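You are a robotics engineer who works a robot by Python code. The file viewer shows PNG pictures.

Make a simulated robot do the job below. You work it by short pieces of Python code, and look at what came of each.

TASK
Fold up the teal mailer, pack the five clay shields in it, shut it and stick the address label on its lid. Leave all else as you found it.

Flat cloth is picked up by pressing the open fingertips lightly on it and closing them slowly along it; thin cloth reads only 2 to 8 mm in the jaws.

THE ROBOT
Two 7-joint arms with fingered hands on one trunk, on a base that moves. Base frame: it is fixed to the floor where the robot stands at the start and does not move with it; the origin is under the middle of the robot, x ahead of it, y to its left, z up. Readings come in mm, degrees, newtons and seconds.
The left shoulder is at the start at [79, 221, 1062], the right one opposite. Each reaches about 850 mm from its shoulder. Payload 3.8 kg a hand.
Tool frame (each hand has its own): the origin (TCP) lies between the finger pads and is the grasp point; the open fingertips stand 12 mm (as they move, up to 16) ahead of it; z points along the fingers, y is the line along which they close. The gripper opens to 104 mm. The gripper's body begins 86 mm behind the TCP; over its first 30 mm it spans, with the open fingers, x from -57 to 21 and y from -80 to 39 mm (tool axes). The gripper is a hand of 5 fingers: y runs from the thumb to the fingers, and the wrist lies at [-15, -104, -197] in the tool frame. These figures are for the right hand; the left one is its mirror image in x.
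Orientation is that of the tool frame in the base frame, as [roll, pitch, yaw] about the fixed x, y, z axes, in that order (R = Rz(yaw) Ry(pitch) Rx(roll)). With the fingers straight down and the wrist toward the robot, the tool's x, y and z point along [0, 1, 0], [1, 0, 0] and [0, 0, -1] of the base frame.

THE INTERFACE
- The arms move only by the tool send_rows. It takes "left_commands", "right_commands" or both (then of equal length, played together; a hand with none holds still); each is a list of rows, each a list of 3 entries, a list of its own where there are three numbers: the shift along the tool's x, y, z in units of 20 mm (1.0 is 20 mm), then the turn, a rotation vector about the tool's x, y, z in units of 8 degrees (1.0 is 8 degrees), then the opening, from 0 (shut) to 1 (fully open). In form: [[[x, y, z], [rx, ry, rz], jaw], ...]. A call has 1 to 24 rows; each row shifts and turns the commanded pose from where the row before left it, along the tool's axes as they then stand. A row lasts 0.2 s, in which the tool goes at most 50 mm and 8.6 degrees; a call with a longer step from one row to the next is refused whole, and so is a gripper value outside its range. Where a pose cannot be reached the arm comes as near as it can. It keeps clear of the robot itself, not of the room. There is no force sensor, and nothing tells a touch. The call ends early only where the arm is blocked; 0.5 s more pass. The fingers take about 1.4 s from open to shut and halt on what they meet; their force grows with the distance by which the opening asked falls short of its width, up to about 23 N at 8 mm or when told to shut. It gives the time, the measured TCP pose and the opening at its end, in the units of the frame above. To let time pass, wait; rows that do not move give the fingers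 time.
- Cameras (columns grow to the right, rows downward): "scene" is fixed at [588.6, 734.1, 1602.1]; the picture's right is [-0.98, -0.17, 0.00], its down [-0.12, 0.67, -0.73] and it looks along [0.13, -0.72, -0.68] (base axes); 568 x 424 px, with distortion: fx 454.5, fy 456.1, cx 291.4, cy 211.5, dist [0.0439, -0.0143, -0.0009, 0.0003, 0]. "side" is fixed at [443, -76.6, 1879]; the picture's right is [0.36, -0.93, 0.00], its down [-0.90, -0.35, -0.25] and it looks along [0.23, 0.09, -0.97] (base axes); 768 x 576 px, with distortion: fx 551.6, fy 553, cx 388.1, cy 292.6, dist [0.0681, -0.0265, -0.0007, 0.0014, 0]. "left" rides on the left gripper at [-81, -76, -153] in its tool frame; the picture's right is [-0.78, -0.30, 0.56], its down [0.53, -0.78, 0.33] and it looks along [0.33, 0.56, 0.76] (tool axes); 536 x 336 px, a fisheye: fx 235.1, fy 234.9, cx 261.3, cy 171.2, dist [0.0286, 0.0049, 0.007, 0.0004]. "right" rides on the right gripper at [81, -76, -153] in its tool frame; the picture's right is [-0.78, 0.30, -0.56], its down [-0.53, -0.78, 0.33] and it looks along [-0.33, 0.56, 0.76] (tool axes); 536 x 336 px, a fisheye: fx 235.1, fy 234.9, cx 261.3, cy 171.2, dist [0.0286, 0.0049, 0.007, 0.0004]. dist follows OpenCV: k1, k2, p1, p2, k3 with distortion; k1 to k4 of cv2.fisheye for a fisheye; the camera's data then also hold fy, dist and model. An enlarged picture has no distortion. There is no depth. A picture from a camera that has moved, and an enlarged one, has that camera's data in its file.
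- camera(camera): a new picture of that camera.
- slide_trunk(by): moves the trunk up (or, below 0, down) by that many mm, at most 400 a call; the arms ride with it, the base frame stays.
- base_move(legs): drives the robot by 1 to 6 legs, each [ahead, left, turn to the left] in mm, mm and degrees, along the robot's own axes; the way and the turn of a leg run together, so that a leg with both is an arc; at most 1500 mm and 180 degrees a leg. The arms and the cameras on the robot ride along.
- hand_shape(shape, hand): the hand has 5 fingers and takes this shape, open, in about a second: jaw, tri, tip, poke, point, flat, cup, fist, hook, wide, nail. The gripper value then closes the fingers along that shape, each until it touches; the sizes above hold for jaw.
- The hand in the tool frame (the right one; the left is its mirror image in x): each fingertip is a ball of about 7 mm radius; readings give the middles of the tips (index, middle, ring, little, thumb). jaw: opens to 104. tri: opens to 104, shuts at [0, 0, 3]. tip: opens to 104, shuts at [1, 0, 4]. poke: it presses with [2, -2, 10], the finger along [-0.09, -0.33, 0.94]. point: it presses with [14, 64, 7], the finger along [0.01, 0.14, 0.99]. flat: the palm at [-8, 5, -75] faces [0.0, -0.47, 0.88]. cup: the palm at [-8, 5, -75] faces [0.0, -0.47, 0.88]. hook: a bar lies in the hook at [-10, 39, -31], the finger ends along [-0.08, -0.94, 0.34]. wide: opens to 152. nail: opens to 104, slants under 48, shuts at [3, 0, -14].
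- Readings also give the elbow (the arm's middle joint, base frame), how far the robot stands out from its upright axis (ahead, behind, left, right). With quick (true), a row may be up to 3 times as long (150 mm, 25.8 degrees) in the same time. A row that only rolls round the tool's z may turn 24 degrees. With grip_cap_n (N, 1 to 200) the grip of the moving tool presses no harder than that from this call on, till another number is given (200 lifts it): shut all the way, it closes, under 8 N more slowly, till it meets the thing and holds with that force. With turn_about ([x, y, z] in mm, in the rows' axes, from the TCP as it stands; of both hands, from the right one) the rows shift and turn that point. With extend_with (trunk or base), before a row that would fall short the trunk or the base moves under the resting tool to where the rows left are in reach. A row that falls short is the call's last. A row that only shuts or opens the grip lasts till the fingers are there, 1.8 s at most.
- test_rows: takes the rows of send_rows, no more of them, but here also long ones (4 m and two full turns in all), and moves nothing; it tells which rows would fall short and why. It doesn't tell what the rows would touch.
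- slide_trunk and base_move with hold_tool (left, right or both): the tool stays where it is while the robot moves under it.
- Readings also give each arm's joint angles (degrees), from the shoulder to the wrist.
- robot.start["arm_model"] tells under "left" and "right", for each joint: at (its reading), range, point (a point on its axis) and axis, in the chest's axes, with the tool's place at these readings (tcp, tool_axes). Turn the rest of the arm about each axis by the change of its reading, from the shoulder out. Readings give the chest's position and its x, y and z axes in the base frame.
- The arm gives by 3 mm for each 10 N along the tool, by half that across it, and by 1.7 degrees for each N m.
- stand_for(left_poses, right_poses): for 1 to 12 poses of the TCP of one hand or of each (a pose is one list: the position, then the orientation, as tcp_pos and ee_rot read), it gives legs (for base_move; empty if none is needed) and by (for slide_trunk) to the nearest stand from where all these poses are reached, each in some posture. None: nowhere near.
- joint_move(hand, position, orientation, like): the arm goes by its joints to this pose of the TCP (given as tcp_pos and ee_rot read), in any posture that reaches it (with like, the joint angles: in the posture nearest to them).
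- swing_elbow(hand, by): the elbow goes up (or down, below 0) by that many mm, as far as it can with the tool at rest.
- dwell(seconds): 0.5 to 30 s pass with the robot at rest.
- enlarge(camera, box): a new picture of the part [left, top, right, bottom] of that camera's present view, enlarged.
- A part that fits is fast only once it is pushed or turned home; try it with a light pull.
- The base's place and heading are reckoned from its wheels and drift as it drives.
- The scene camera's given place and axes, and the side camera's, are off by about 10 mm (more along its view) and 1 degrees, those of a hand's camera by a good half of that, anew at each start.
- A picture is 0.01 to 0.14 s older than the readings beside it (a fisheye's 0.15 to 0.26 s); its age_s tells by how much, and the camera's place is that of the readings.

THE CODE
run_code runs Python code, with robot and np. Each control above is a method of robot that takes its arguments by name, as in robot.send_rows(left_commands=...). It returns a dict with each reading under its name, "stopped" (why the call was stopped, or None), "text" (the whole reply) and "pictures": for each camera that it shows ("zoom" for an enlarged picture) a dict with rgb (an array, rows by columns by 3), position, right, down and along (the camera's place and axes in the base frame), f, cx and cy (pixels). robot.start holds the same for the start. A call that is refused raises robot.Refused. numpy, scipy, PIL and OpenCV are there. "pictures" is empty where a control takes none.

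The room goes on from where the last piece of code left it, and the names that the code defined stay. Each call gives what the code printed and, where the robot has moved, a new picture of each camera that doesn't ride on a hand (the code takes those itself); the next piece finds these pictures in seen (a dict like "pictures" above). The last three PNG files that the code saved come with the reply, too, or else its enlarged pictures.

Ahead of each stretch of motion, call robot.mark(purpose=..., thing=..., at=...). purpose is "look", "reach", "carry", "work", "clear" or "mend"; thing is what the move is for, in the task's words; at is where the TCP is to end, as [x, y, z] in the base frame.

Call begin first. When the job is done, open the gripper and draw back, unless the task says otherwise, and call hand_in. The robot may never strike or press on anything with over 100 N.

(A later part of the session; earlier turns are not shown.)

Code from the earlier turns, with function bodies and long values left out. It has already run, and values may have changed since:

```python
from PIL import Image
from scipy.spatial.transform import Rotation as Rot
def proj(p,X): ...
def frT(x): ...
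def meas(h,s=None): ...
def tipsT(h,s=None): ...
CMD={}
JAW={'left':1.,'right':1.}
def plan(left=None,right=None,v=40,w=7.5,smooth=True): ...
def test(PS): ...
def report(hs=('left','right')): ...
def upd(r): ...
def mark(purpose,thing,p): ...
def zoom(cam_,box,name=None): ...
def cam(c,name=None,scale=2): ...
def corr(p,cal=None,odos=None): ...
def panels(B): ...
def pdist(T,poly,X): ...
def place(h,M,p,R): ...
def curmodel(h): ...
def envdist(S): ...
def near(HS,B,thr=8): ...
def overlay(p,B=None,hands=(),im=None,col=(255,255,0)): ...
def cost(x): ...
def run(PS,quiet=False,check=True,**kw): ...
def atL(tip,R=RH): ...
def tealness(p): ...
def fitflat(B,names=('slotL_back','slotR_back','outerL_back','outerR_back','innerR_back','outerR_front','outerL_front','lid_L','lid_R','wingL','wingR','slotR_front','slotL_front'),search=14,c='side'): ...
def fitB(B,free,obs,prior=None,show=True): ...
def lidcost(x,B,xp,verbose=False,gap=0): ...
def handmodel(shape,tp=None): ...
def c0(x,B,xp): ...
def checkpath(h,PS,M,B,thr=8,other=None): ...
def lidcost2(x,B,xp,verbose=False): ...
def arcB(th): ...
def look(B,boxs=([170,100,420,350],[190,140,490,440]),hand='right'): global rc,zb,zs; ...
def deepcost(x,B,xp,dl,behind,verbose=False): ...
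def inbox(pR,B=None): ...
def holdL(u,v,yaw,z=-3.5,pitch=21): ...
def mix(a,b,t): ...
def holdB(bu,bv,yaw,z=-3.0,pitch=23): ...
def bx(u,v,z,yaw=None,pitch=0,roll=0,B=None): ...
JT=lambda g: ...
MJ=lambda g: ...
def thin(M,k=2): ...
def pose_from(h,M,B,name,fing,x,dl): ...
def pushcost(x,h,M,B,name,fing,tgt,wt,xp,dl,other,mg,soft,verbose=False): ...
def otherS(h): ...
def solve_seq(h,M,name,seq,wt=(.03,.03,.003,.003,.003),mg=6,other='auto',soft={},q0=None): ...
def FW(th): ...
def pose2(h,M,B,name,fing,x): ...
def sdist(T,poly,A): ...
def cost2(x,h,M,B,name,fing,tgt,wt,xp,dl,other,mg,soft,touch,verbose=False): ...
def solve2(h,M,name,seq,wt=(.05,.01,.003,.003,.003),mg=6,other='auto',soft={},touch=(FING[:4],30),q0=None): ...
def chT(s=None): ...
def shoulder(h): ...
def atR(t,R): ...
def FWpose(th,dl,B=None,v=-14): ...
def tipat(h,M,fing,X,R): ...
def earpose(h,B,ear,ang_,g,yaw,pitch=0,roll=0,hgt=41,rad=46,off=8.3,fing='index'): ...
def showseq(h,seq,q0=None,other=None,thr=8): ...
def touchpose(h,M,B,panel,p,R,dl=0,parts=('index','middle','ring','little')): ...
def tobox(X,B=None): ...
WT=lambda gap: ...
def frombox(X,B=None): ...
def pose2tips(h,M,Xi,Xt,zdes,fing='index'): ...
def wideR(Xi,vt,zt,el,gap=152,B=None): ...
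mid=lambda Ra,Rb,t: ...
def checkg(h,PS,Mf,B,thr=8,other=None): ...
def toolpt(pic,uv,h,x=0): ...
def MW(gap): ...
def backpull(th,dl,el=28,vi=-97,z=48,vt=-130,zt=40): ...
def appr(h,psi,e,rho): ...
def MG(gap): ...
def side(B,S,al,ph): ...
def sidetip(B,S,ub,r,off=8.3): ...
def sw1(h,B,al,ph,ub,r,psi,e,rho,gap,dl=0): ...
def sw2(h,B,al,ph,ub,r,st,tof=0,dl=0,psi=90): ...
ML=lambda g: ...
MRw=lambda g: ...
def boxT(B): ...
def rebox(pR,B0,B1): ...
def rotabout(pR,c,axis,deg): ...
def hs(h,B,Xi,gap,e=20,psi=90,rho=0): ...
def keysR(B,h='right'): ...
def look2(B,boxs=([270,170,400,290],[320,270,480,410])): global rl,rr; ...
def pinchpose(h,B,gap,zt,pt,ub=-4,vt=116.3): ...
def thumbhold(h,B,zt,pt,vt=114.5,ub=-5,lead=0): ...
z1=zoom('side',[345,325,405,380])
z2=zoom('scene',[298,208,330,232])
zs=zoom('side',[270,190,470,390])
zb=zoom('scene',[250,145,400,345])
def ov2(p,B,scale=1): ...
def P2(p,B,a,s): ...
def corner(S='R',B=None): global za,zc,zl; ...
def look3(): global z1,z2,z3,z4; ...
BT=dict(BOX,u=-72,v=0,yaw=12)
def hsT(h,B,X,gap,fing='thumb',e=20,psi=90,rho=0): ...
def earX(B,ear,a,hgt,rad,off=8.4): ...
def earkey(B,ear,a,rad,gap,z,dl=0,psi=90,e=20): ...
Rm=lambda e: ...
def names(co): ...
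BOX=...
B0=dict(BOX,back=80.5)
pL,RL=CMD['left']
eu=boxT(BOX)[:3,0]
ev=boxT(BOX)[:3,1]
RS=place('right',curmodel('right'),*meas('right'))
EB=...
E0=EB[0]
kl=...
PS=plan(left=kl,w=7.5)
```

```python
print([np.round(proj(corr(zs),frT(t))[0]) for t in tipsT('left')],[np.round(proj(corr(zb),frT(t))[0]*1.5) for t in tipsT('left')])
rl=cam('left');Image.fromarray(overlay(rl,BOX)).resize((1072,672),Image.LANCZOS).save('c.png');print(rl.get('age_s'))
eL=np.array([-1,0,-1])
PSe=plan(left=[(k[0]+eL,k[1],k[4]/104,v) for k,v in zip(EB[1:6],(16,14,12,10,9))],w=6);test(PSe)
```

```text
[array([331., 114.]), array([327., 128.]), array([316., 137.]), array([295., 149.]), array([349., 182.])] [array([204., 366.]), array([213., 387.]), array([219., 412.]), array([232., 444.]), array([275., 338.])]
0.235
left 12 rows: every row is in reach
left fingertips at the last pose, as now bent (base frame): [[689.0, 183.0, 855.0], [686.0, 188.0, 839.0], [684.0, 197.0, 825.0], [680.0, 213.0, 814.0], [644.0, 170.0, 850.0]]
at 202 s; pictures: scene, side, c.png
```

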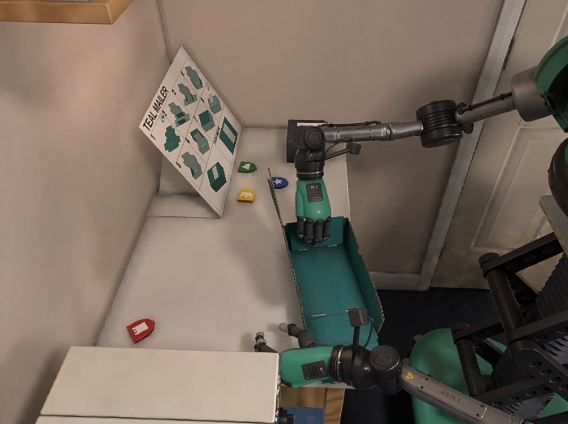

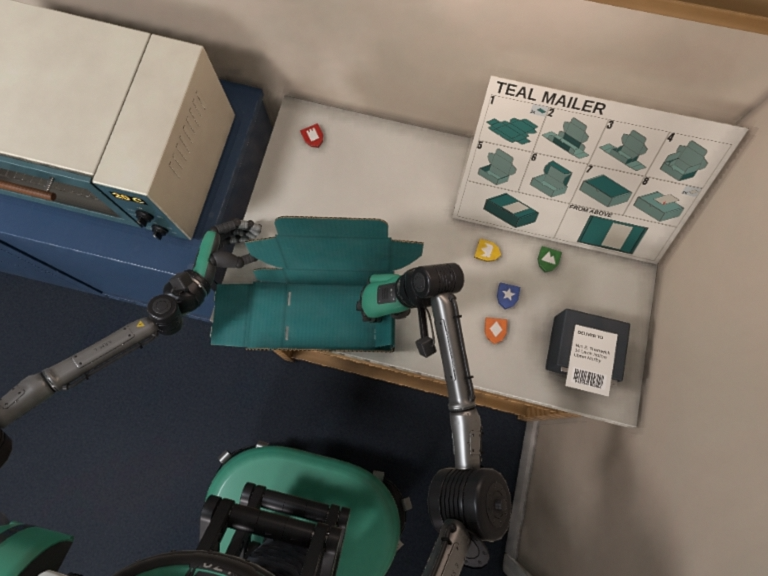

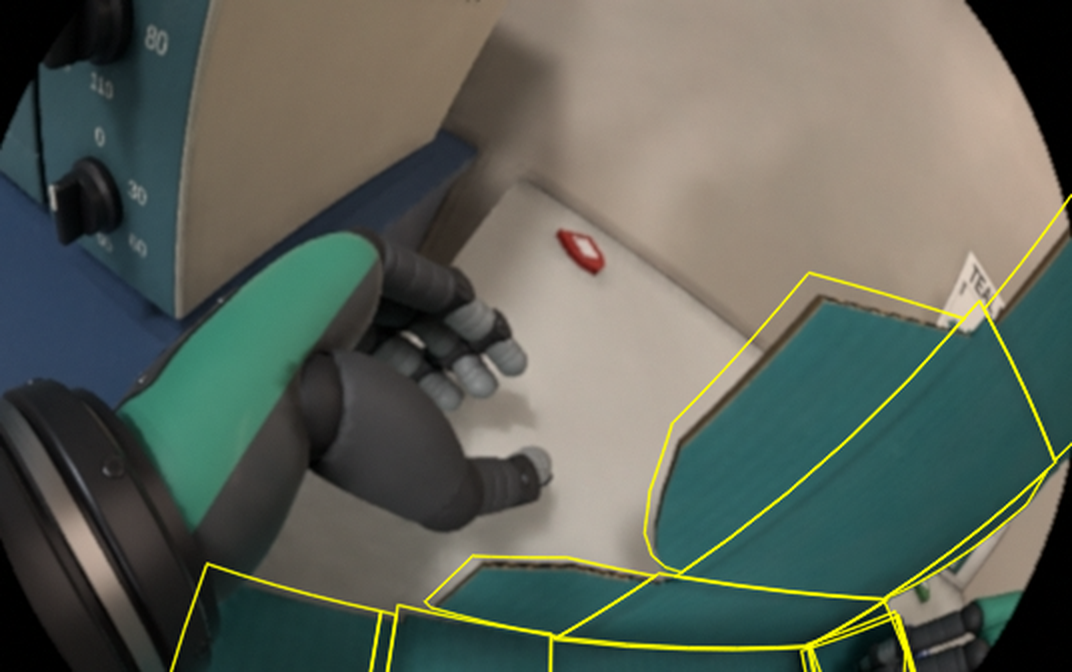

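```python
mark('work','back left ear of the teal mailer',EB[-1][0])
kk=[(k[0]+eL,k[1],k[4]/104,v) for k,v in zip(EB[1:6],(16,14,12,10,9))]
kk+=[((EB[5][0]+EB[6][0])/2+eL,EB[6][1],.1,1.6),(EB[6][0]+eL,EB[6][1],0,1.2)]
r=run(plan(left=kk,w=6));print(np.round(tobox(tipsT('left')),1));report(('right',))
look(dict(BOX,ebL=174),([230,220,430,420],[170,190,420,380]),None)
```

```text
left tcp [-18.5  90.4  51.2] err [-1.   0.5  1.2] rot err [ 0.  -0.1  0.1] gap 13.0 q [ 42.  45. -64.  88. -16.  -0. 147.] elbow [-415.  434.  211.]
   tips [[-6.3, 88.0, 55.9], [-7.6, 95.3, 40.5], [-11.5, 100.9, 26.3], [-14.0, 118.1, 14.8], [-25.8, 87.5, 51.6]]
[[ 83.9  70.9  55.9]
 [ 84.2  78.3  40.5]
 [ 81.6  84.6  26.3]
 [ 82.7 101.9  14.8]
 [ 64.8  74.5  51.6]]
right tcp [-54.6 -94.   43. ] err [1.4 2.2 0.8] rot err [ 0.7 -0.1  0.1] gap 24.4 q [ 55.  21. -39.  67.  70. -93. -75.] elbow [-331. -281.  218.]
   tips [[-65.4, -78.3, 37.1], [-47.7, -72.7, 37.8], [-31.5, -71.9, 41.4], [-18.2, -64.7, 52.8], [-51.0, -111.2, 42.8]]
at 206 s; pictures: scene, side, a.png, b.png
```

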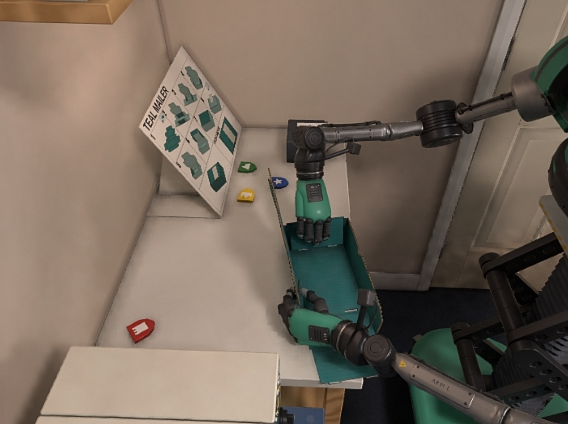

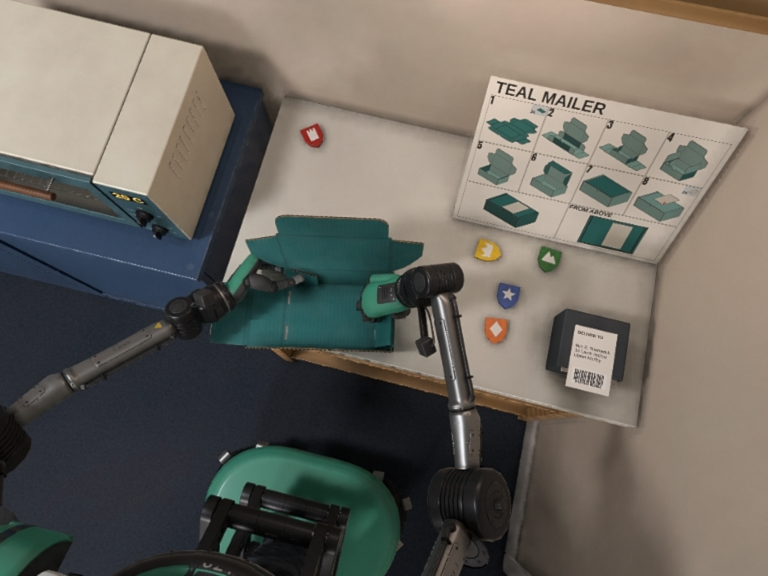

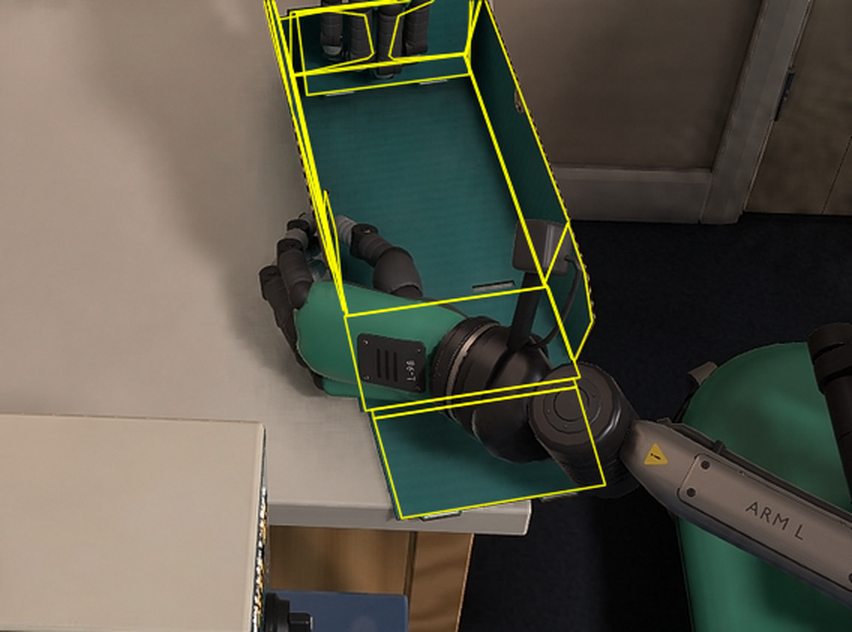

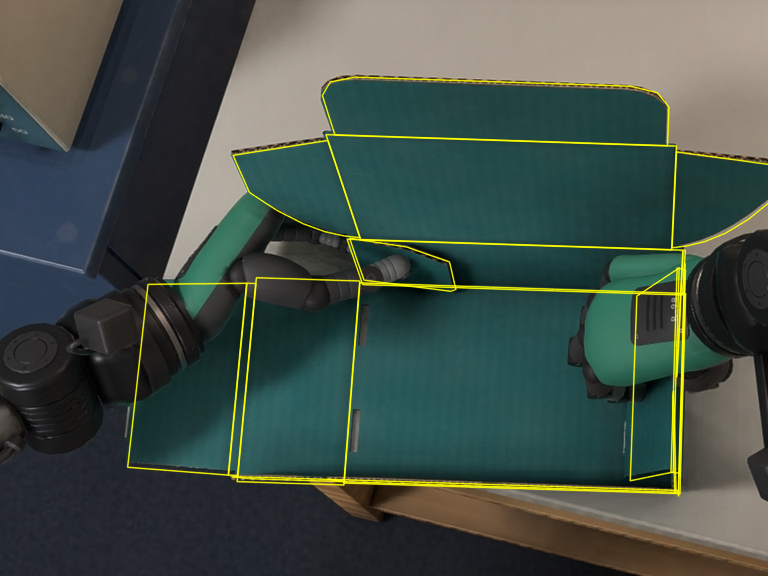

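```python
BOX['ebL']=97;B0=dict(BOX,front=82)
EF=[earkey(B0,'efL',0,46,36,53,-9,95,26),earkey(B0,'efL',30,44,36,53,0,95,25),earkey(B0,'efL',65,40,36,53,0,93,24),earkey(B0,'efL',95,36,36,53,0,90,22),earkey(B0,'efL',120,36,34,53,0,90,22),earkey(dict(B0,front=83),'efL',145,42,30,53,0,90,22),earkey(dict(B0,front=84),'efL',176,38,5,53,0,90,22)]
F0=EF[0]
kl=[(EB[5][0]+eL,EB[5][1],30/104,5),(EB[4][0]+eL,EB[4][1],34/104,9),(EB[3][0]+eL+8*ev,EB[3][1],36/104,12),(bx(40,178,60),mid(EB[3][1],F0[1],.3),36/104,28),(bx(-70,196,58),F0[1],36/104,35),(F0[0]+24*ev-4*eu,F0[1],36/104,22),(F0[0],F0[1],36/104,12)]
PS=plan(left=kl,w=7);checkg('left',{'left':PS['left'][6:]},ML,BOX,thr=14,other=RS);test(PS)
kk=[(k[0]+eL,k[1],k[4]/104,v) for k,v in zip(EF[1:6],(16,14,12,10,9))]
test(plan(left=kl+kk,w=7))
showseq('left',EF,thr=6)
```

```text
left 12 rows {'middle/efL': (9.0, 11), 'little/table': (9.5, 0), 'other': (157.4, 0)}
left 18 rows: every row is in reach
left fingertips at the last pose, as now bent (base frame): [[458.0, 184.0, 854.0], [456.0, 192.0, 839.0], [452.0, 200.0, 826.0], [450.0, 218.0, 817.0], [439.0, 183.0, 850.0]]
left 29 rows: every row is in reach
left fingertips at the last pose, as now bent (base frame): [[552.0, 136.0, 853.0], [550.0, 143.0, 838.0], [545.0, 149.0, 824.0], [541.0, 166.0, 813.0], [533.0, 133.0, 849.0]]
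[-241.  129.   49.] [-21.  62. -21. 127.  18.  -4.  94.] e 0 d 330 oth None {}
[-193.  138.   49.] [ -3.  65. -33. 120.  39.  -1.  80.] e 0 d 364 oth None {'index/efL': 0.3, 'middle/efL': 1.4}
[-166.  122.   49.] [  1.  57. -33. 117.  45.  -6.  73.] e 0 d 377 oth None {'index/efL': -0.0}
[-158.  102.   49.] [ -3.  46. -27. 116.  42. -11.  68.] e 0 d 379 oth None {'index/efL': 0.0, 'middle/efL': 6.0}
[-155.   86.   49.] [ -3.  41. -27. 116.  41. -14.  66.] e 0 d 381 oth None {'index/efL': 0.0, 'middle/efL': 4.3, 'thumb/front': 4.8, 'little/outL': 6.0}
[-153.   67.   49.] [ -3.  36. -27. 115.  38. -17.  65.] e 0 d 383 oth None {'index/efL': 0.0, 'middle/efL': 2.0, 'thumb/front': 5.6, 'little/outL': 5.9}
[-157.   59.   49.] [ -4.  34. -26. 116.  37. -18.  64.] e 0 d 380 oth None {'thumb/front': -0.2, 'middle/efL': -0.0, 'ring/efL': 0.3, 'index/efL': 1.2, 'ring/front': 1.8, 'thumb/efL': 2.2, 'middle/front': 2.2, 'little/efL': 2.5, 'little/front': 2.9, 'index/front': 3.8, 'little/base': 5.6}
at 206 s; pictures: scene, side
```

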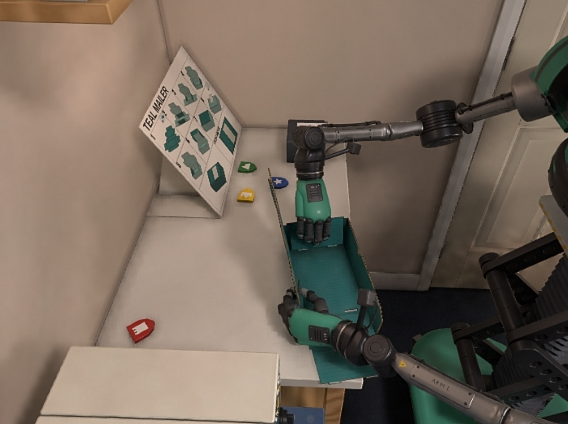

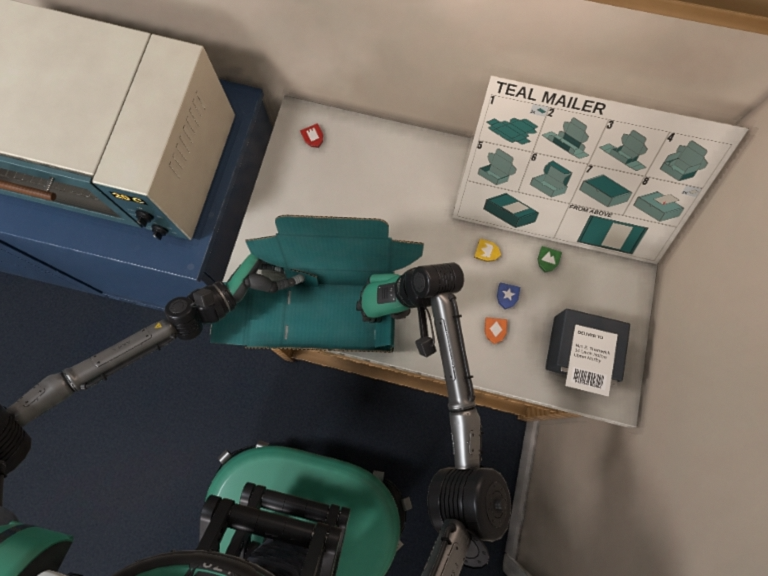

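```python
mark('reach','front left ear of the teal mailer',F0[0])
r=run(PS)
mark('work','front left ear of the teal mailer',EF[-1][0])
kk=[(k[0]+[0,0,-.5],k[1],k[4]/104,v) for k,v in zip(EF[1:6],(16,14,12,10,9))]
kk+=[((EF[5][0]+EF[6][0])/2,EF[6][1],.1,.9),(EF[6][0],EF[6][1],0,.9)]
r=run(plan(left=kk,w=6));print(np.round(tobox(tipsT('left')),1));report(('right',))
look(dict(BOX,efL=174),([230,220,430,420],[170,220,420,410]),None)
```

```text
left tcp [-240.2  130.8   51.4] err [0.5 2.1 2.1] rot err [ 0.3  0.3 -0. ] gap 33.8 q [-19.  65. -23. 128. -10.  -4. 124.] elbow [-589.  507.  253.]
   tips [[-215.4, 127.2, 55.0], [-216.3, 134.4, 40.6], [-216.9, 144.7, 25.8], [-216.1, 163.7, 19.4], [-265.6, 125.2, 50.0]]
left tcp [-155.2   60.9   50.5] err [1.9 1.9 1.6] rot err [0.3 0.  0.3] gap 9.6 q [ 12.  50. -48. 116. -15. -14. 131.] elbow [-516.  457.  186.]
   tips [[-144.6, 58.8, 54.6], [-146.3, 65.2, 39.4], [-148.6, 72.6, 25.6], [-151.2, 91.0, 16.4], [-160.9, 57.7, 50.8]]
[[-57.3  71.3  54.6]
 [-57.7  77.9  39.4]
 [-58.4  85.6  25.6]
 [-57.1 104.2  16.4]
 [-73.5  73.7  50.8]]
right tcp [-55.8 -94.1  44. ] err [0.2 2.1 1.8] rot err [ 0.3 -0.3  0.2] gap 23.3 q [ 55.  21. -39.  67.  69. -93. -75.] elbow [-331. -281.  218.]
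   tips [[-66.6, -79.7, 37.6], [-49.2, -73.6, 39.4], [-31.4, -72.2, 41.8], [-19.5, -64.7, 53.7], [-51.4, -111.9, 44.2]]
at 216 s; pictures: scene, side, a.png, b.png
```

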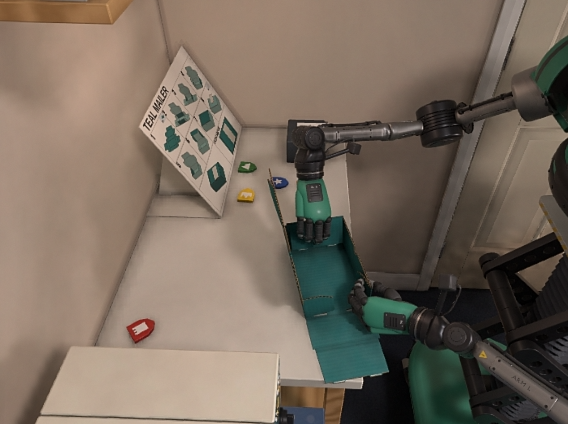

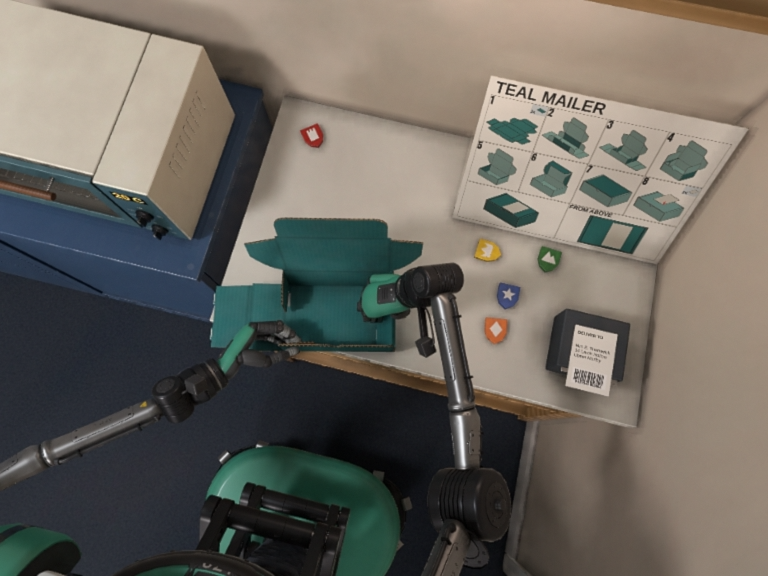

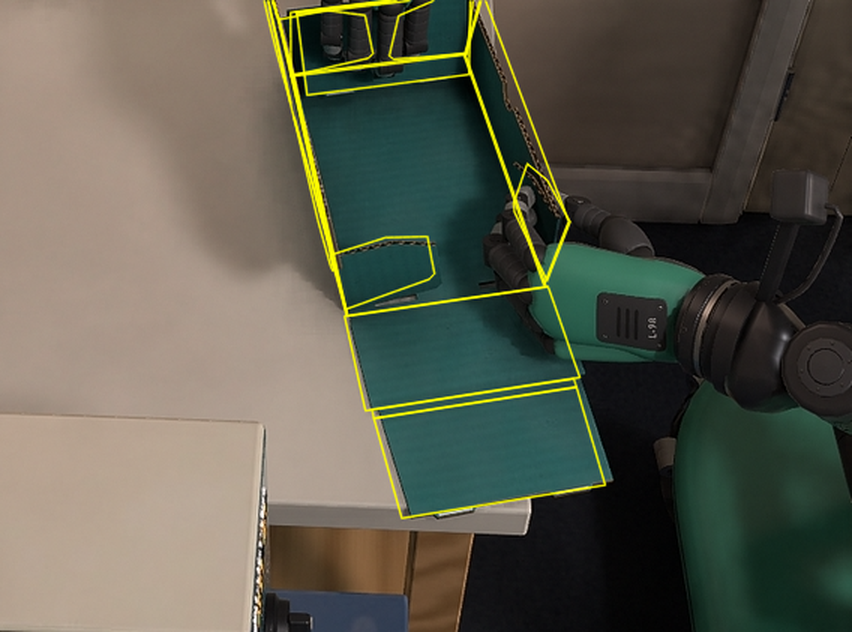

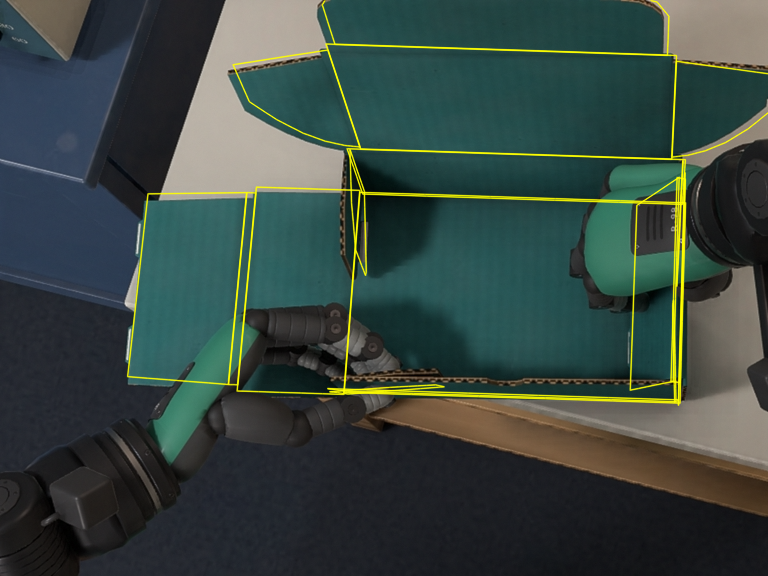

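```python
BOX=dict(BOX,yaw=13.0,u=-75.2,v=.9,ebL=90,efL=95,front=81)
eu=boxT(BOX)[:3,0];ev=boxT(BOX)[:3,1]
def wideL(Xi,vt,zt,el,gap=150,B=None):
    B=B or BOX;M=MG(gap);L=np.linalg.norm(M['index'][-1,:3]-M['thumb'][-1,:3])
    Xt=[Xi[0]-np.sqrt(L*L-(Xi[1]-vt)**2-(Xi[2]-zt)**2),vt,zt]
    zd=Rot.from_euler('z',B['yaw'],degrees=True).apply([0,-np.cos(np.radians(el)),-np.sin(np.radians(el))])
    return pose2tips('left',M,frombox(Xi,B),frombox(Xt,B),zd)
WL0=wideL([77,134,54],122,48,24)
ks=[hsT('left',BOX,[-76,76,50],28,'thumb',22)+(28/104,4),hsT('left',BOX,[-78,94,50],34,'thumb',22)+(34/104,9),hsT('left',BOX,[-83,106,50],38,'thumb',22)+(38/104,4),hsT('left',BOX,[-88,124,50],50,'thumb',22)+(50/104,10),WL0+(1,20)]
PS=plan(left=ks,w=6);checkg('left',{'left':PS['left'][-6:]},ML,BOX,thr=12)
print(near(place('left',MG(150),*WL0),BOX,14))
mark('reach','front and back walls of the teal mailer',WL0[0])
r=run(PS)
upd(robot.hand_shape(shape='wide',hand='left'));JAW['left']=1
report();print(np.round(tobox(tipsT('left')),1))
look(BOX,([230,220,430,420],[190,230,410,395]),None)
```

```text
left 6 rows {'thumb/efL': (-2.9, 5), 'thumb/front': (-0.6, 4), 'little/outL': (2.4, 5), 'index/ebL': (3.1, 5), 'little/table': (4.4, 5), 'index/efL': (5.6, 0), 'little/spL': (7.8, 5), 'ring/outL': (8.1, 5), 'middle/ebL': (9.5, 5), 'little/inL': (9.7, 5), 'ring/table': (10.1, 5), 'middle/efL': (11.5, 0)}
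{'little/outL': 6.4, 'little/spL': 7.4, 'little/table': 8.4, 'little/inL': 9.3, 'thumb/front': 12.3, 'thumb/efL': 13.0}
left tcp [-103.4  115.1   44.9] err [1.9 0.7 1.9] rot err [ 0.1  0.2 -0.2] gap 95.9 q [ 16.  52. -45. 110.  -9. -13. 131.] elbow [-506.  463.  196.]
   tips [[-47.6, 127.2, 49.0], [-48.6, 133.8, 33.3], [-54.0, 142.8, 19.6], [-62.3, 163.0, 12.7], [-161.2, 95.8, 45.0]]
left tcp [-105.5  113.9   43.8] err [-0.1 -0.4  0.8] rot err [ 0.1 -0.1  0.1] gap 149.4 q [ 15.  52. -44. 110. -10. -13. 130.] elbow [-508.  463.  195.]
   tips [[-31.5, 147.3, 54.7], [-33.8, 152.8, 37.7], [-37.2, 160.7, 23.8], [-51.2, 180.4, 16.8], [-189.5, 99.3, 50.0]]
right tcp [-56.1 -93.9  43.6] err [-0.1  2.3  1.4] rot err [ 0.6 -0.3  0.4] gap 24.2 q [ 55.  21. -39.  67.  69. -93. -75.] elbow [-332. -283.  222.]
   tips [[-65.7, -80.3, 37.8], [-49.7, -74.7, 38.8], [-33.0, -73.2, 41.5], [-19.9, -64.4, 53.4], [-51.8, -109.4, 44.6]]
[[ 75.5 132.8  54.7]
 [ 74.5 138.7  37.7]
 [ 73.  147.2  23.8]
 [ 63.8 169.5  16.8]
 [-89.2 121.5  50. ]]
at 221 s; pictures: scene, side, a.png, b.png
```

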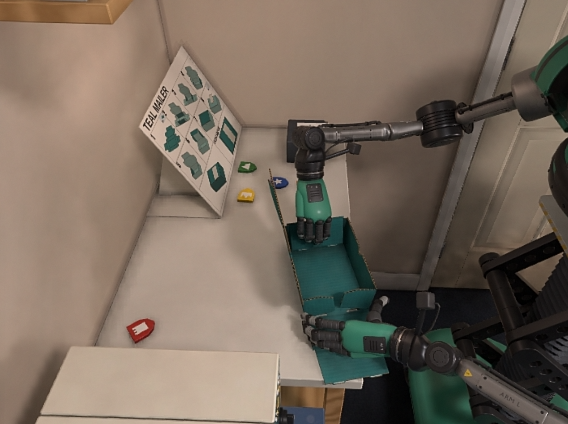

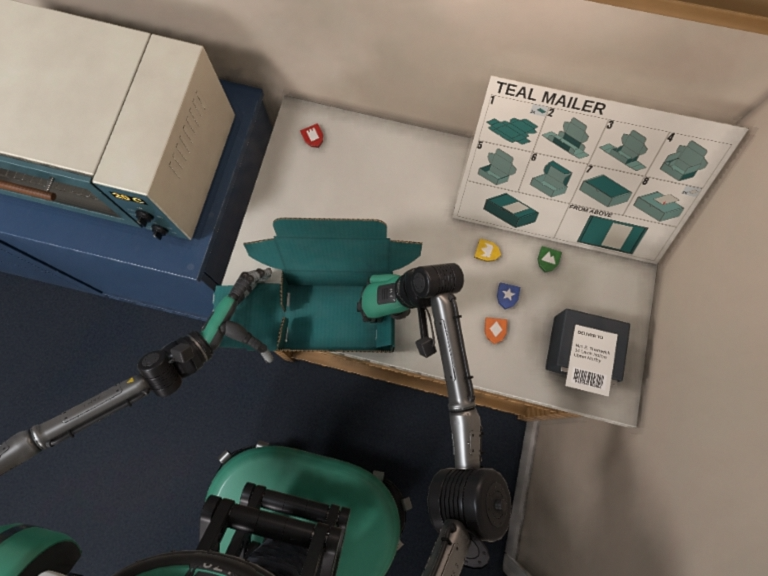

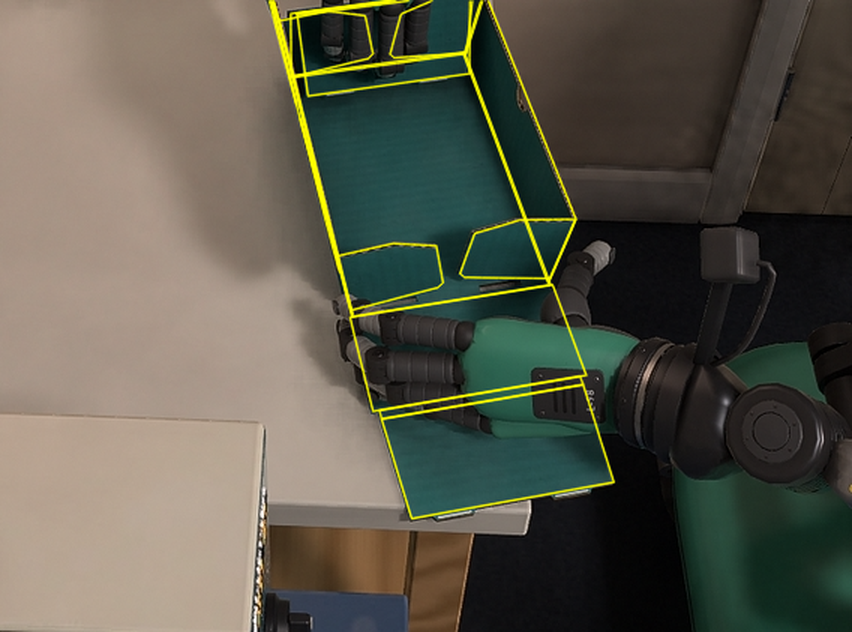

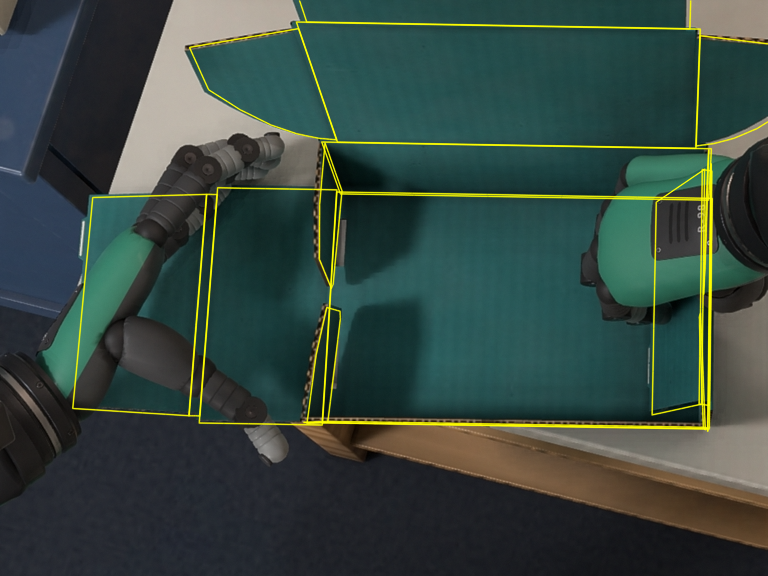

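```python
BOX=fitB(dict(BOX,front=82.5),['u','v','yaw','front','back'],[(zs,'inL',61,247.5,88,196),(zs,'inL',-61,247.5,72,409),(zs,'front',-133.2,106,305,421),(zs,'back',133.5,106,322,142),(zs,'front',-133.2,-106,706,427),(zs,'wingL',257,155*0+97.5,292,24),(zb,'inL',61,247.5,413/1.5,519/1.5),(zb,'inL',-61,247.5,614/1.5,482/1.5),(zb,'front',-133.2,106,574/1.5,219/1.5)])
print([np.round(proj(corr(zs),frT(t))[0]) for t in tipsT('left')[[0,4]]],'seen (270,147) (272,447)')
print(np.round(tobox(tipsT('left')),1))
eu=boxT(BOX)[:3,0];ev=boxT(BOX)[:3,1]
B1=dict(BOX,front=88)
WL=[wideL([79,120,53],104.5,46,24),wideL([87.5,117,53],104.5,46,24),wideL([87.5,99,53],104.5,46,24),wideL([78,99,52],104.5,46,24,140)]
showseq('left',[WL[0]+(MG(150),BOX),WL[1]+(MG(150),B1),WL[2]+(MG(150),B1),WL[3]+(MG(140),dict(B1,back=88))],thr=6)
print([np.round(tobox(place('left',MG(g),*a)['thumb'][-1,:3])[0],1) for a,g in zip(WL,(150,150,150,140))])
```

```text
{'u': -75.1, 'v': 1.6, 'yaw': 13.2, 'front': 82.3, 'back': 79.9} res [ 1.9  1.4 -0.1  0.2 -1.4 -0.  -1.2 -1.3  0.4 -0.5  2.3  0.4 -0.5  0.3  0.1  0.2  0.5  0. ]
[array([276., 150.]), array([278., 451.])] seen (270,147) (272,447)
[[ 75.7 131.9  54.7]
 [ 74.7 137.8  37.7]
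 [ 73.2 146.3  23.8]
 [ 64.1 168.6  16.8]
 [-89.1 121.2  50. ]]
[-100.  100.   42.] [  5.  38. -29. 109.  20. -16.  87.] e 0 d 410 oth None {'thumb/front': -2.7, 'thumb/efL': -2.0, 'little/outL': 5.3}
[-91. 101.  42.] [  6.  36. -28. 107.  30. -17.  76.] e 0 d 418 oth None {'thumb/front': -4.7, 'thumb/efL': -3.9}
[-91.  91.  41.] [ 14.  43. -38. 104.  45. -13.  68.] e 0 d 431 oth None {'thumb/front': -5.1, 'thumb/efL': -4.5, 'index/back': -2.3, 'index/ebL': -1.6, 'index/wingL': 1.4, 'index/lid': 5.4, 'middle/back': 5.5}
[-96.  94.  43.] [ 12.  42. -35. 105.  47. -14.  65.] e 0 d 426 oth None {'thumb/front': -4.6, 'thumb/efL': -3.9, 'index/back': -2.3, 'index/ebL': -1.6, 'middle/back': 1.8, 'middle/ebL': 2.4, 'index/wingL': 2.8, 'little/outL': 5.8}
[array([-85.6, 104.5,  46. ]), array([-77.3, 104.5,  46. ]), array([-77.7, 104.5,  46. ]), array([-77.2, 104.5,  46. ])]
at 221 s; pictures: none, as the robot has not moved
```

```python
def corner_u(h,part,panel,B,vt,gap,R,z):
    sg=-1 if panel=='front' else 1
    lo,hi=60.,110.
    for it in range(14):
        m=(lo+hi)/2;p,_=tipat(h,MG(gap),part,frombox([sg*m,vt,z],B),R);A_=place(h,MG(gap),p,R)[part]
        d=(pdist(*panels(B)[panel],A_[:,:3])-A_[:,3]).min();inside=sdist(*panels(B)[panel],A_)[0].min()
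        if min(d,inside)<0: lo=m
        else: hi=m
    return sg*hi
B88=dict(BOX,front=88,back=88)
for g in(150,142): print(g,[(v,round(corner_u('left','thumb','front',B88,v,g,WL[3][1],46),1)) for v in(102,104,106,108,110)],[(v,round(corner_u('left','index','back',B88,v,g,WL[3][1],52),1)) for v in(96,99,102,105)])
```

```text
150 [(102, -93.9), (104, -90.4), (106, -86.5), (108, -82.8), (110, -79.0)] [(96, 83.4), (99, 81.6), (102, 79.9), (105, 78.2)]
142 [(102, -89.9), (104, -86.8), (106, -83.7), (108, -80.6), (110, -77.4)] [(96, 82.2), (99, 80.8), (102, 79.4), (105, 78.0)]
at 221 s; pictures: none, as the robot has not moved
```

```python
def wideL2(Xt,vi,zi,el,gap=150,B=None):
    B=B or BOX;M=MG(gap);L=np.linalg.norm(M['index'][-1,:3]-M['thumb'][-1,:3])
    Xi=[Xt[0]+np.sqrt(L*L-(Xt[1]-vi)**2-(Xt[2]-zi)**2),vi,zi];return wideL(Xi,Xt[1],Xt[2],el,gap,B)
WL=[wideL2([-86,110,47],122,53,24),wideL2([-79,110,47],117,53,24),wideL2([-78.5,110,47],103,53,24)]
mark('work','front and back walls of the teal mailer',WL[-1][0])
r=run(plan(left=[w+(1,v) for w,v in zip(WL,(6,4,4))],w=3));print(np.round(tobox(tipsT('left')),1))
def walls():
    global z1,z2
    z1=zoom('side',[235,255,325,375]);z2=zoom('scene',[285,270,400,345])
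    Image.fromarray(overlay(z1,BOX)).save('a.png');Image.fromarray(overlay(z2,BOX)).resize((1136,848),Image.LANCZOS).save('b.png')
BOX['front']=88;walls()
```

```text
left tcp [-92.3  96.2  43.6] err [0.4 0.4 1.6] rot err [ 0.4 -0.1  0.2] gap 151.1 q [ 28.  53. -56. 104.  -3.  -8. 127.] elbow [-469.  464.  207.]
   tips [[-13.2, 122.6, 55.4], [-13.9, 128.3, 39.4], [-16.5, 139.1, 25.4], [-26.9, 164.1, 17.4], [-178.2, 92.6, 50.0]]
[[ 87.9 103.7  55.4]
 [ 88.6 109.4  39.4]
 [ 88.5 120.5  25.4]
 [ 84.1 147.2  17.4]
 [-79.7 112.1  50. ]]
at 222 s; pictures: scene, side, a.png, b.png
```

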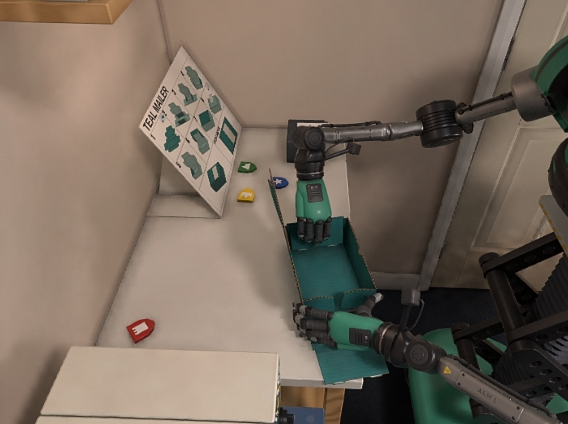

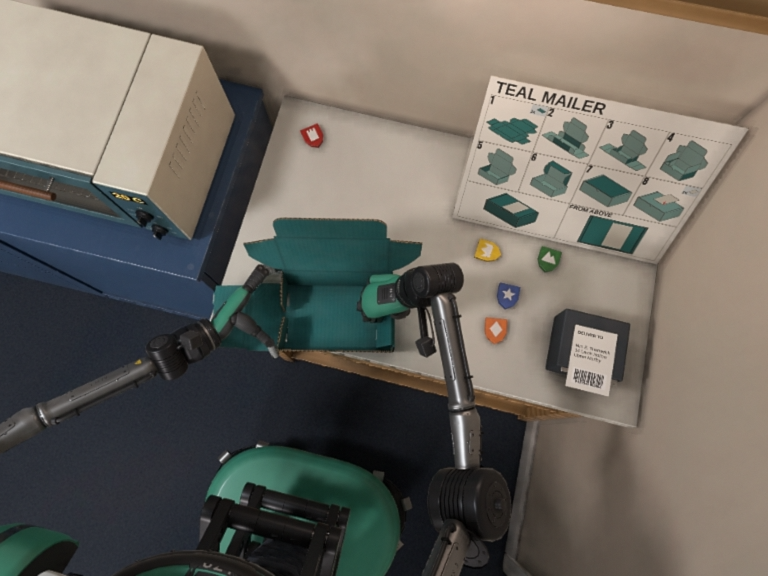

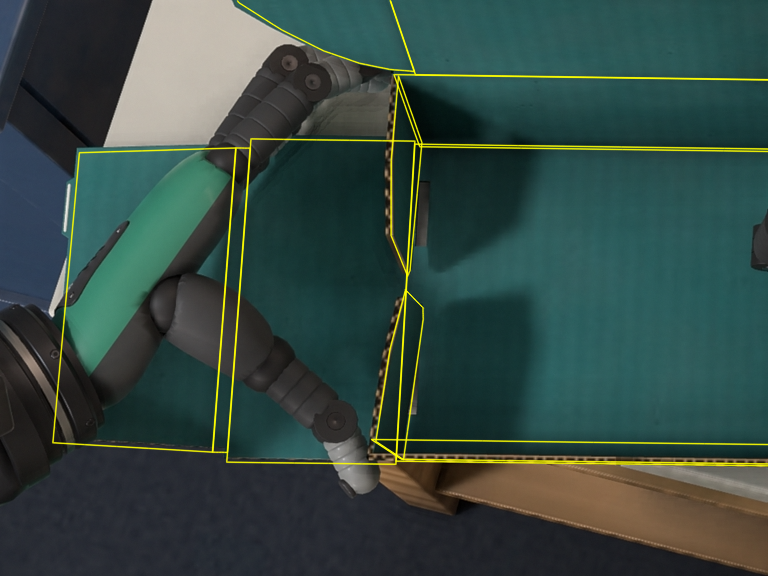

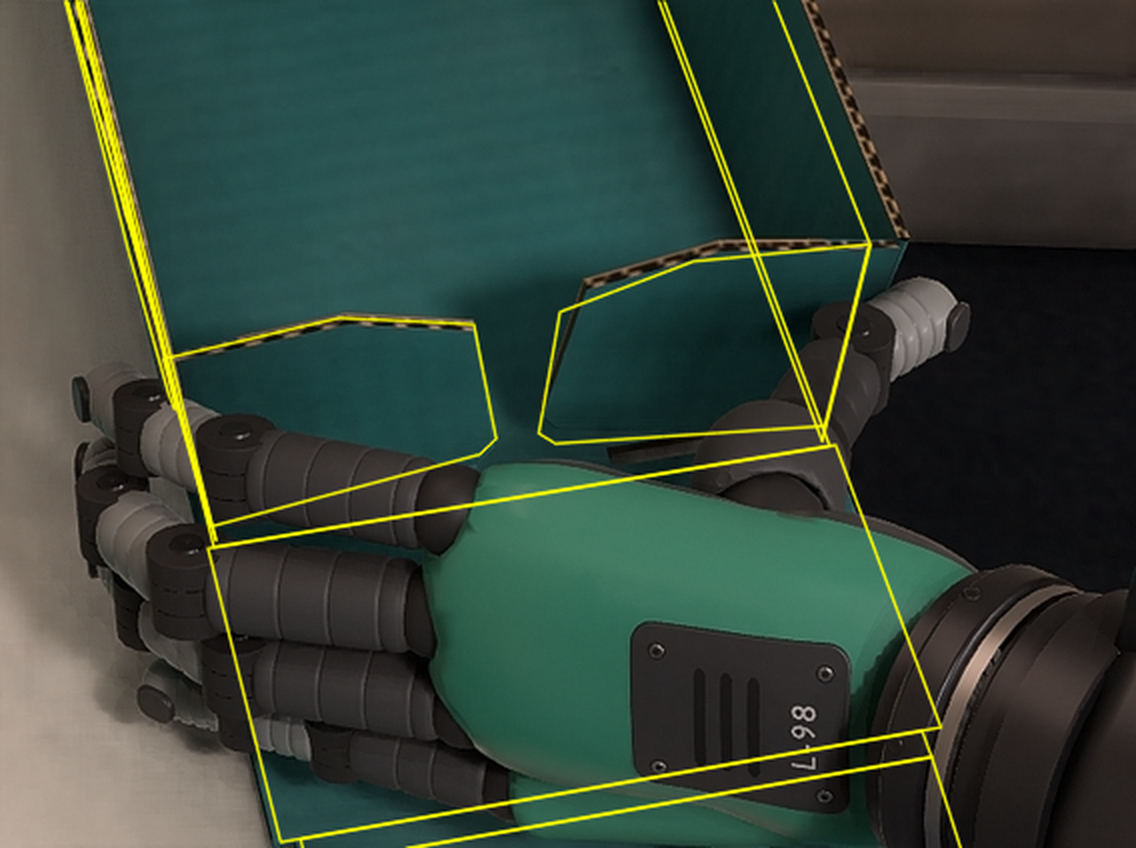

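```python
p,R=CMD['left']
r=run(plan(left=[(p-4.5*ev-0.5*eu+[0,0,-1],R,1,2)],w=3));print(np.round(tobox(tipsT('left')),1));report(('right',))
walls()
```

```text
left tcp [-92.9  93.1  43.3] err [-0.8  1.8  2.3] rot err [ 0.2 -0.1 -0.2] gap 151.1 q [ 29.  52. -57. 104.  -2.  -8. 127.] elbow [-468.  462.  207.]
   tips [[-13.6, 119.0, 55.0], [-14.2, 124.6, 39.1], [-16.8, 135.3, 25.0], [-27.0, 160.4, 16.9], [-177.8, 91.1, 48.1]]
[[ 86.6 100.3  55. ]
 [ 87.4 105.9  39.1]
 [ 87.3 116.9  25. ]
 [ 83.1 143.6  16.9]
 [-79.5 110.6  48.1]]
right tcp [-54.6 -95.1  43.5] err [1.4 1.1 1.3] rot err [ 0.5 -0.2  0.3] gap 24.2 q [ 55.  21. -39.  67.  69. -93. -75.] elbow [-329. -280.  221.]
   tips [[-64.1, -81.5, 37.7], [-46.9, -75.8, 39.3], [-30.1, -73.4, 42.1], [-18.3, -65.6, 53.2], [-50.2, -110.7, 44.5]]
at 223 s; pictures: scene, side, a.png, b.png
```

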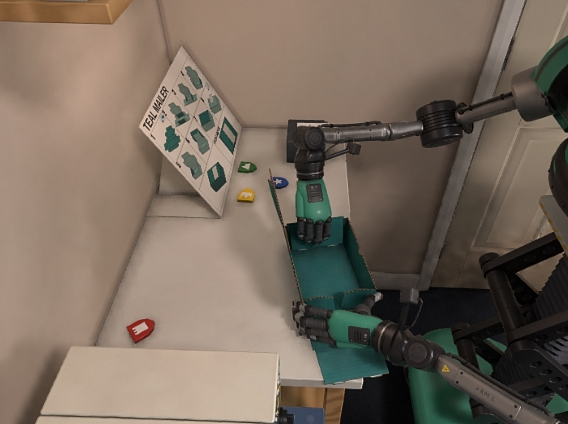

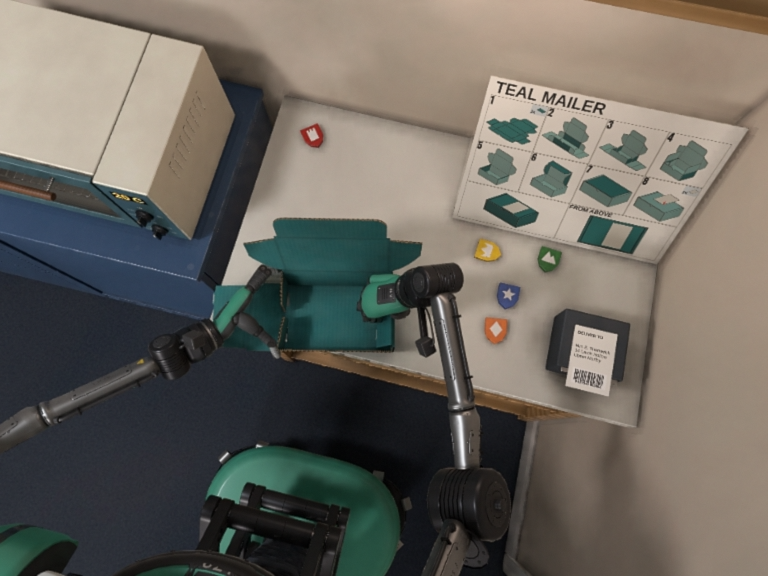

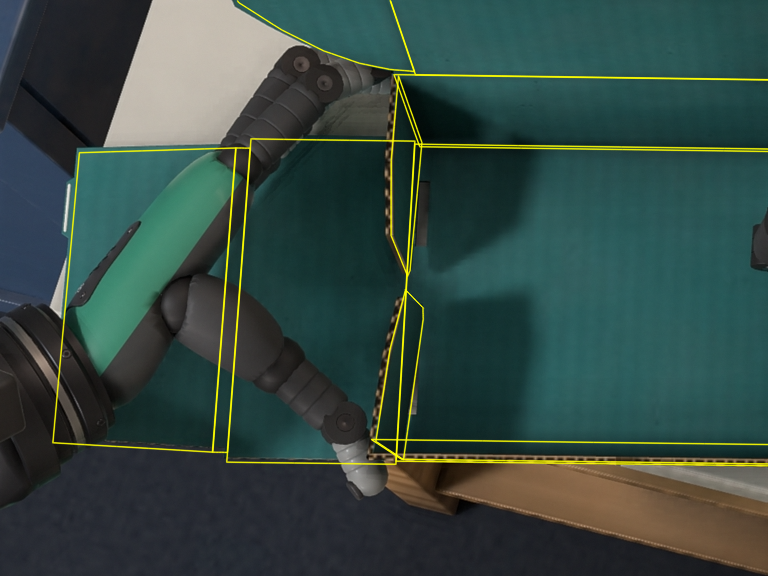

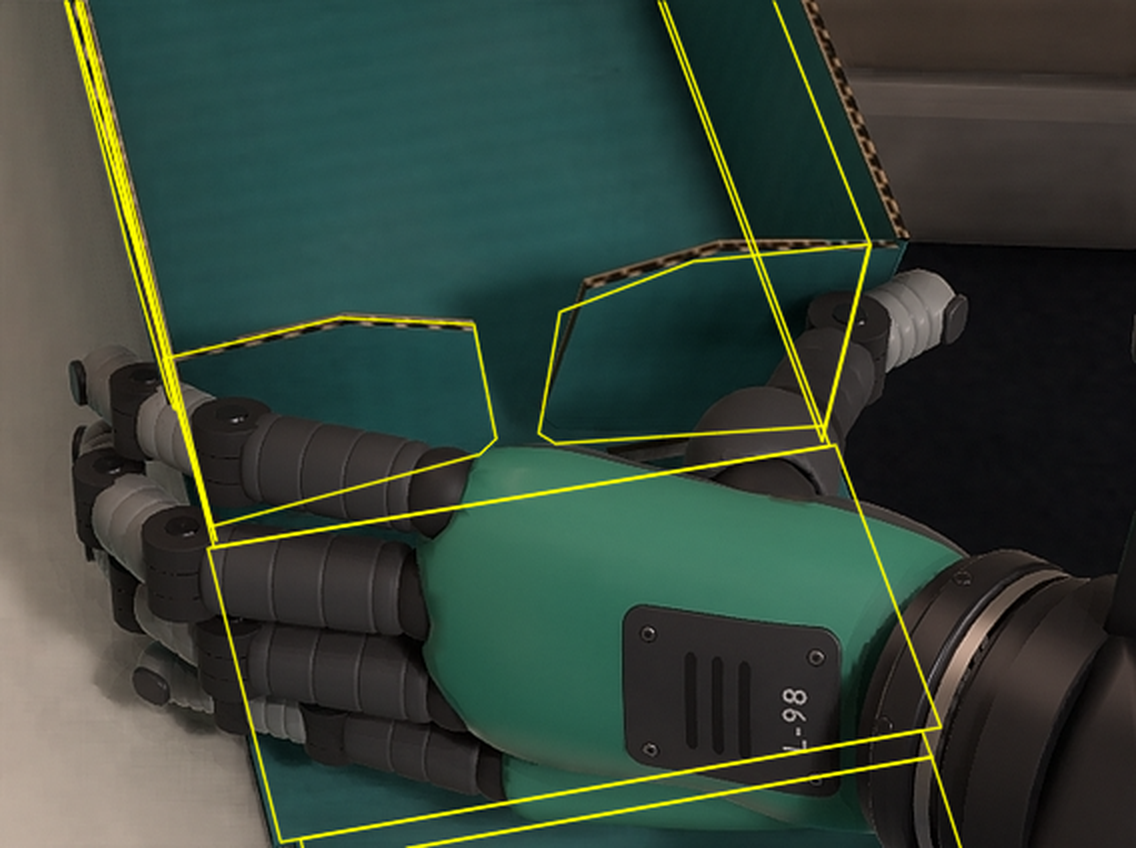

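```python
print(np.round(tobox(tipsT('right')),1))
kR=sw2('right',BOX,90.5,138,-4,43,44,-.5,psi=90);print(kR[4])
WL4=wideL2([-75,108,46],100,52,24,139)
pL,RL=CMD['left']
PS1=plan(right=[(kR[0]+[0,-1,1],kR[1],kR[4]/152,3)],w=3)
PS2=plan(left=[(WL4[0],WL4[1],139/152,1.2)],w=2)
n1=len(PS1['right']);n2=len(PS2['left']);print(n1,n2,WL4[0]-pL)
PS={'right':PS1['right']+[PS1['right'][-1]]*(n2+1),'left':[(pL,RL,1.0)]*(n1-1)+PS2['left']+[PS2['left'][-1]]*2}
r=run(PS);print(np.round(tobox(tipsT('left')),1),np.round(tobox(tipsT('right')),1))
BOX.update(back=88,front=88,spR=69,inR=69)
look(BOX,([240,160,420,340],[230,220,430,370]),None)
```

```text
[[  -8.3  -83.4   37.7]
 [   9.8  -81.8   39.3]
 [  26.7  -83.3   42.1]
 [  40.   -78.4   53.2]
 [  -1.4 -115.    44.5]]
33.5428381007757
5 7 [-3.   6.1  2. ]
right tcp [-56.2 -87.5  46.9] err [ 1.9  1.7 -2.3] rot err [ 0.  -0.1  0. ] gap 32.8 q [ 54.  20. -35.  64.  75. -93. -79.] elbow [-335. -278.  216.]
   tips [[-67.2, -69.1, 43.9], [-49.9, -65.1, 45.3], [-33.4, -61.6, 47.7], [-20.8, -54.8, 58.9], [-51.1, -109.1, 45.2]]
left tcp [-94.1  97.9  43.2] err [1.  0.5 0.2] rot err [ 0.1 -0.   0.1] gap 145.7 q [ 28.  53. -56. 105.  -2.  -7. 127.] elbow [-468.  465.  212.]
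   tips [[-19.6, 120.9, 53.1], [-20.9, 125.7, 36.5], [-25.9, 131.6, 22.2], [-33.2, 155.4, 16.3], [-173.5, 91.7, 47.9]]
[[ 81.3 103.5  53.1]
 [ 81.1 108.5  36.5]
 [ 77.6 115.4  22.2]
 [ 75.9 140.2  16.3]
 [-75.3 110.2  47.9]] [[  -8.5  -70.6   43.9]
 [   9.3  -70.7   45.3]
 [  26.1  -71.    47.7]
 [  40.   -67.3   58.9]
 [  -1.9 -113.3   45.2]]
at 227 s; pictures: scene, side, a.png, b.png
```

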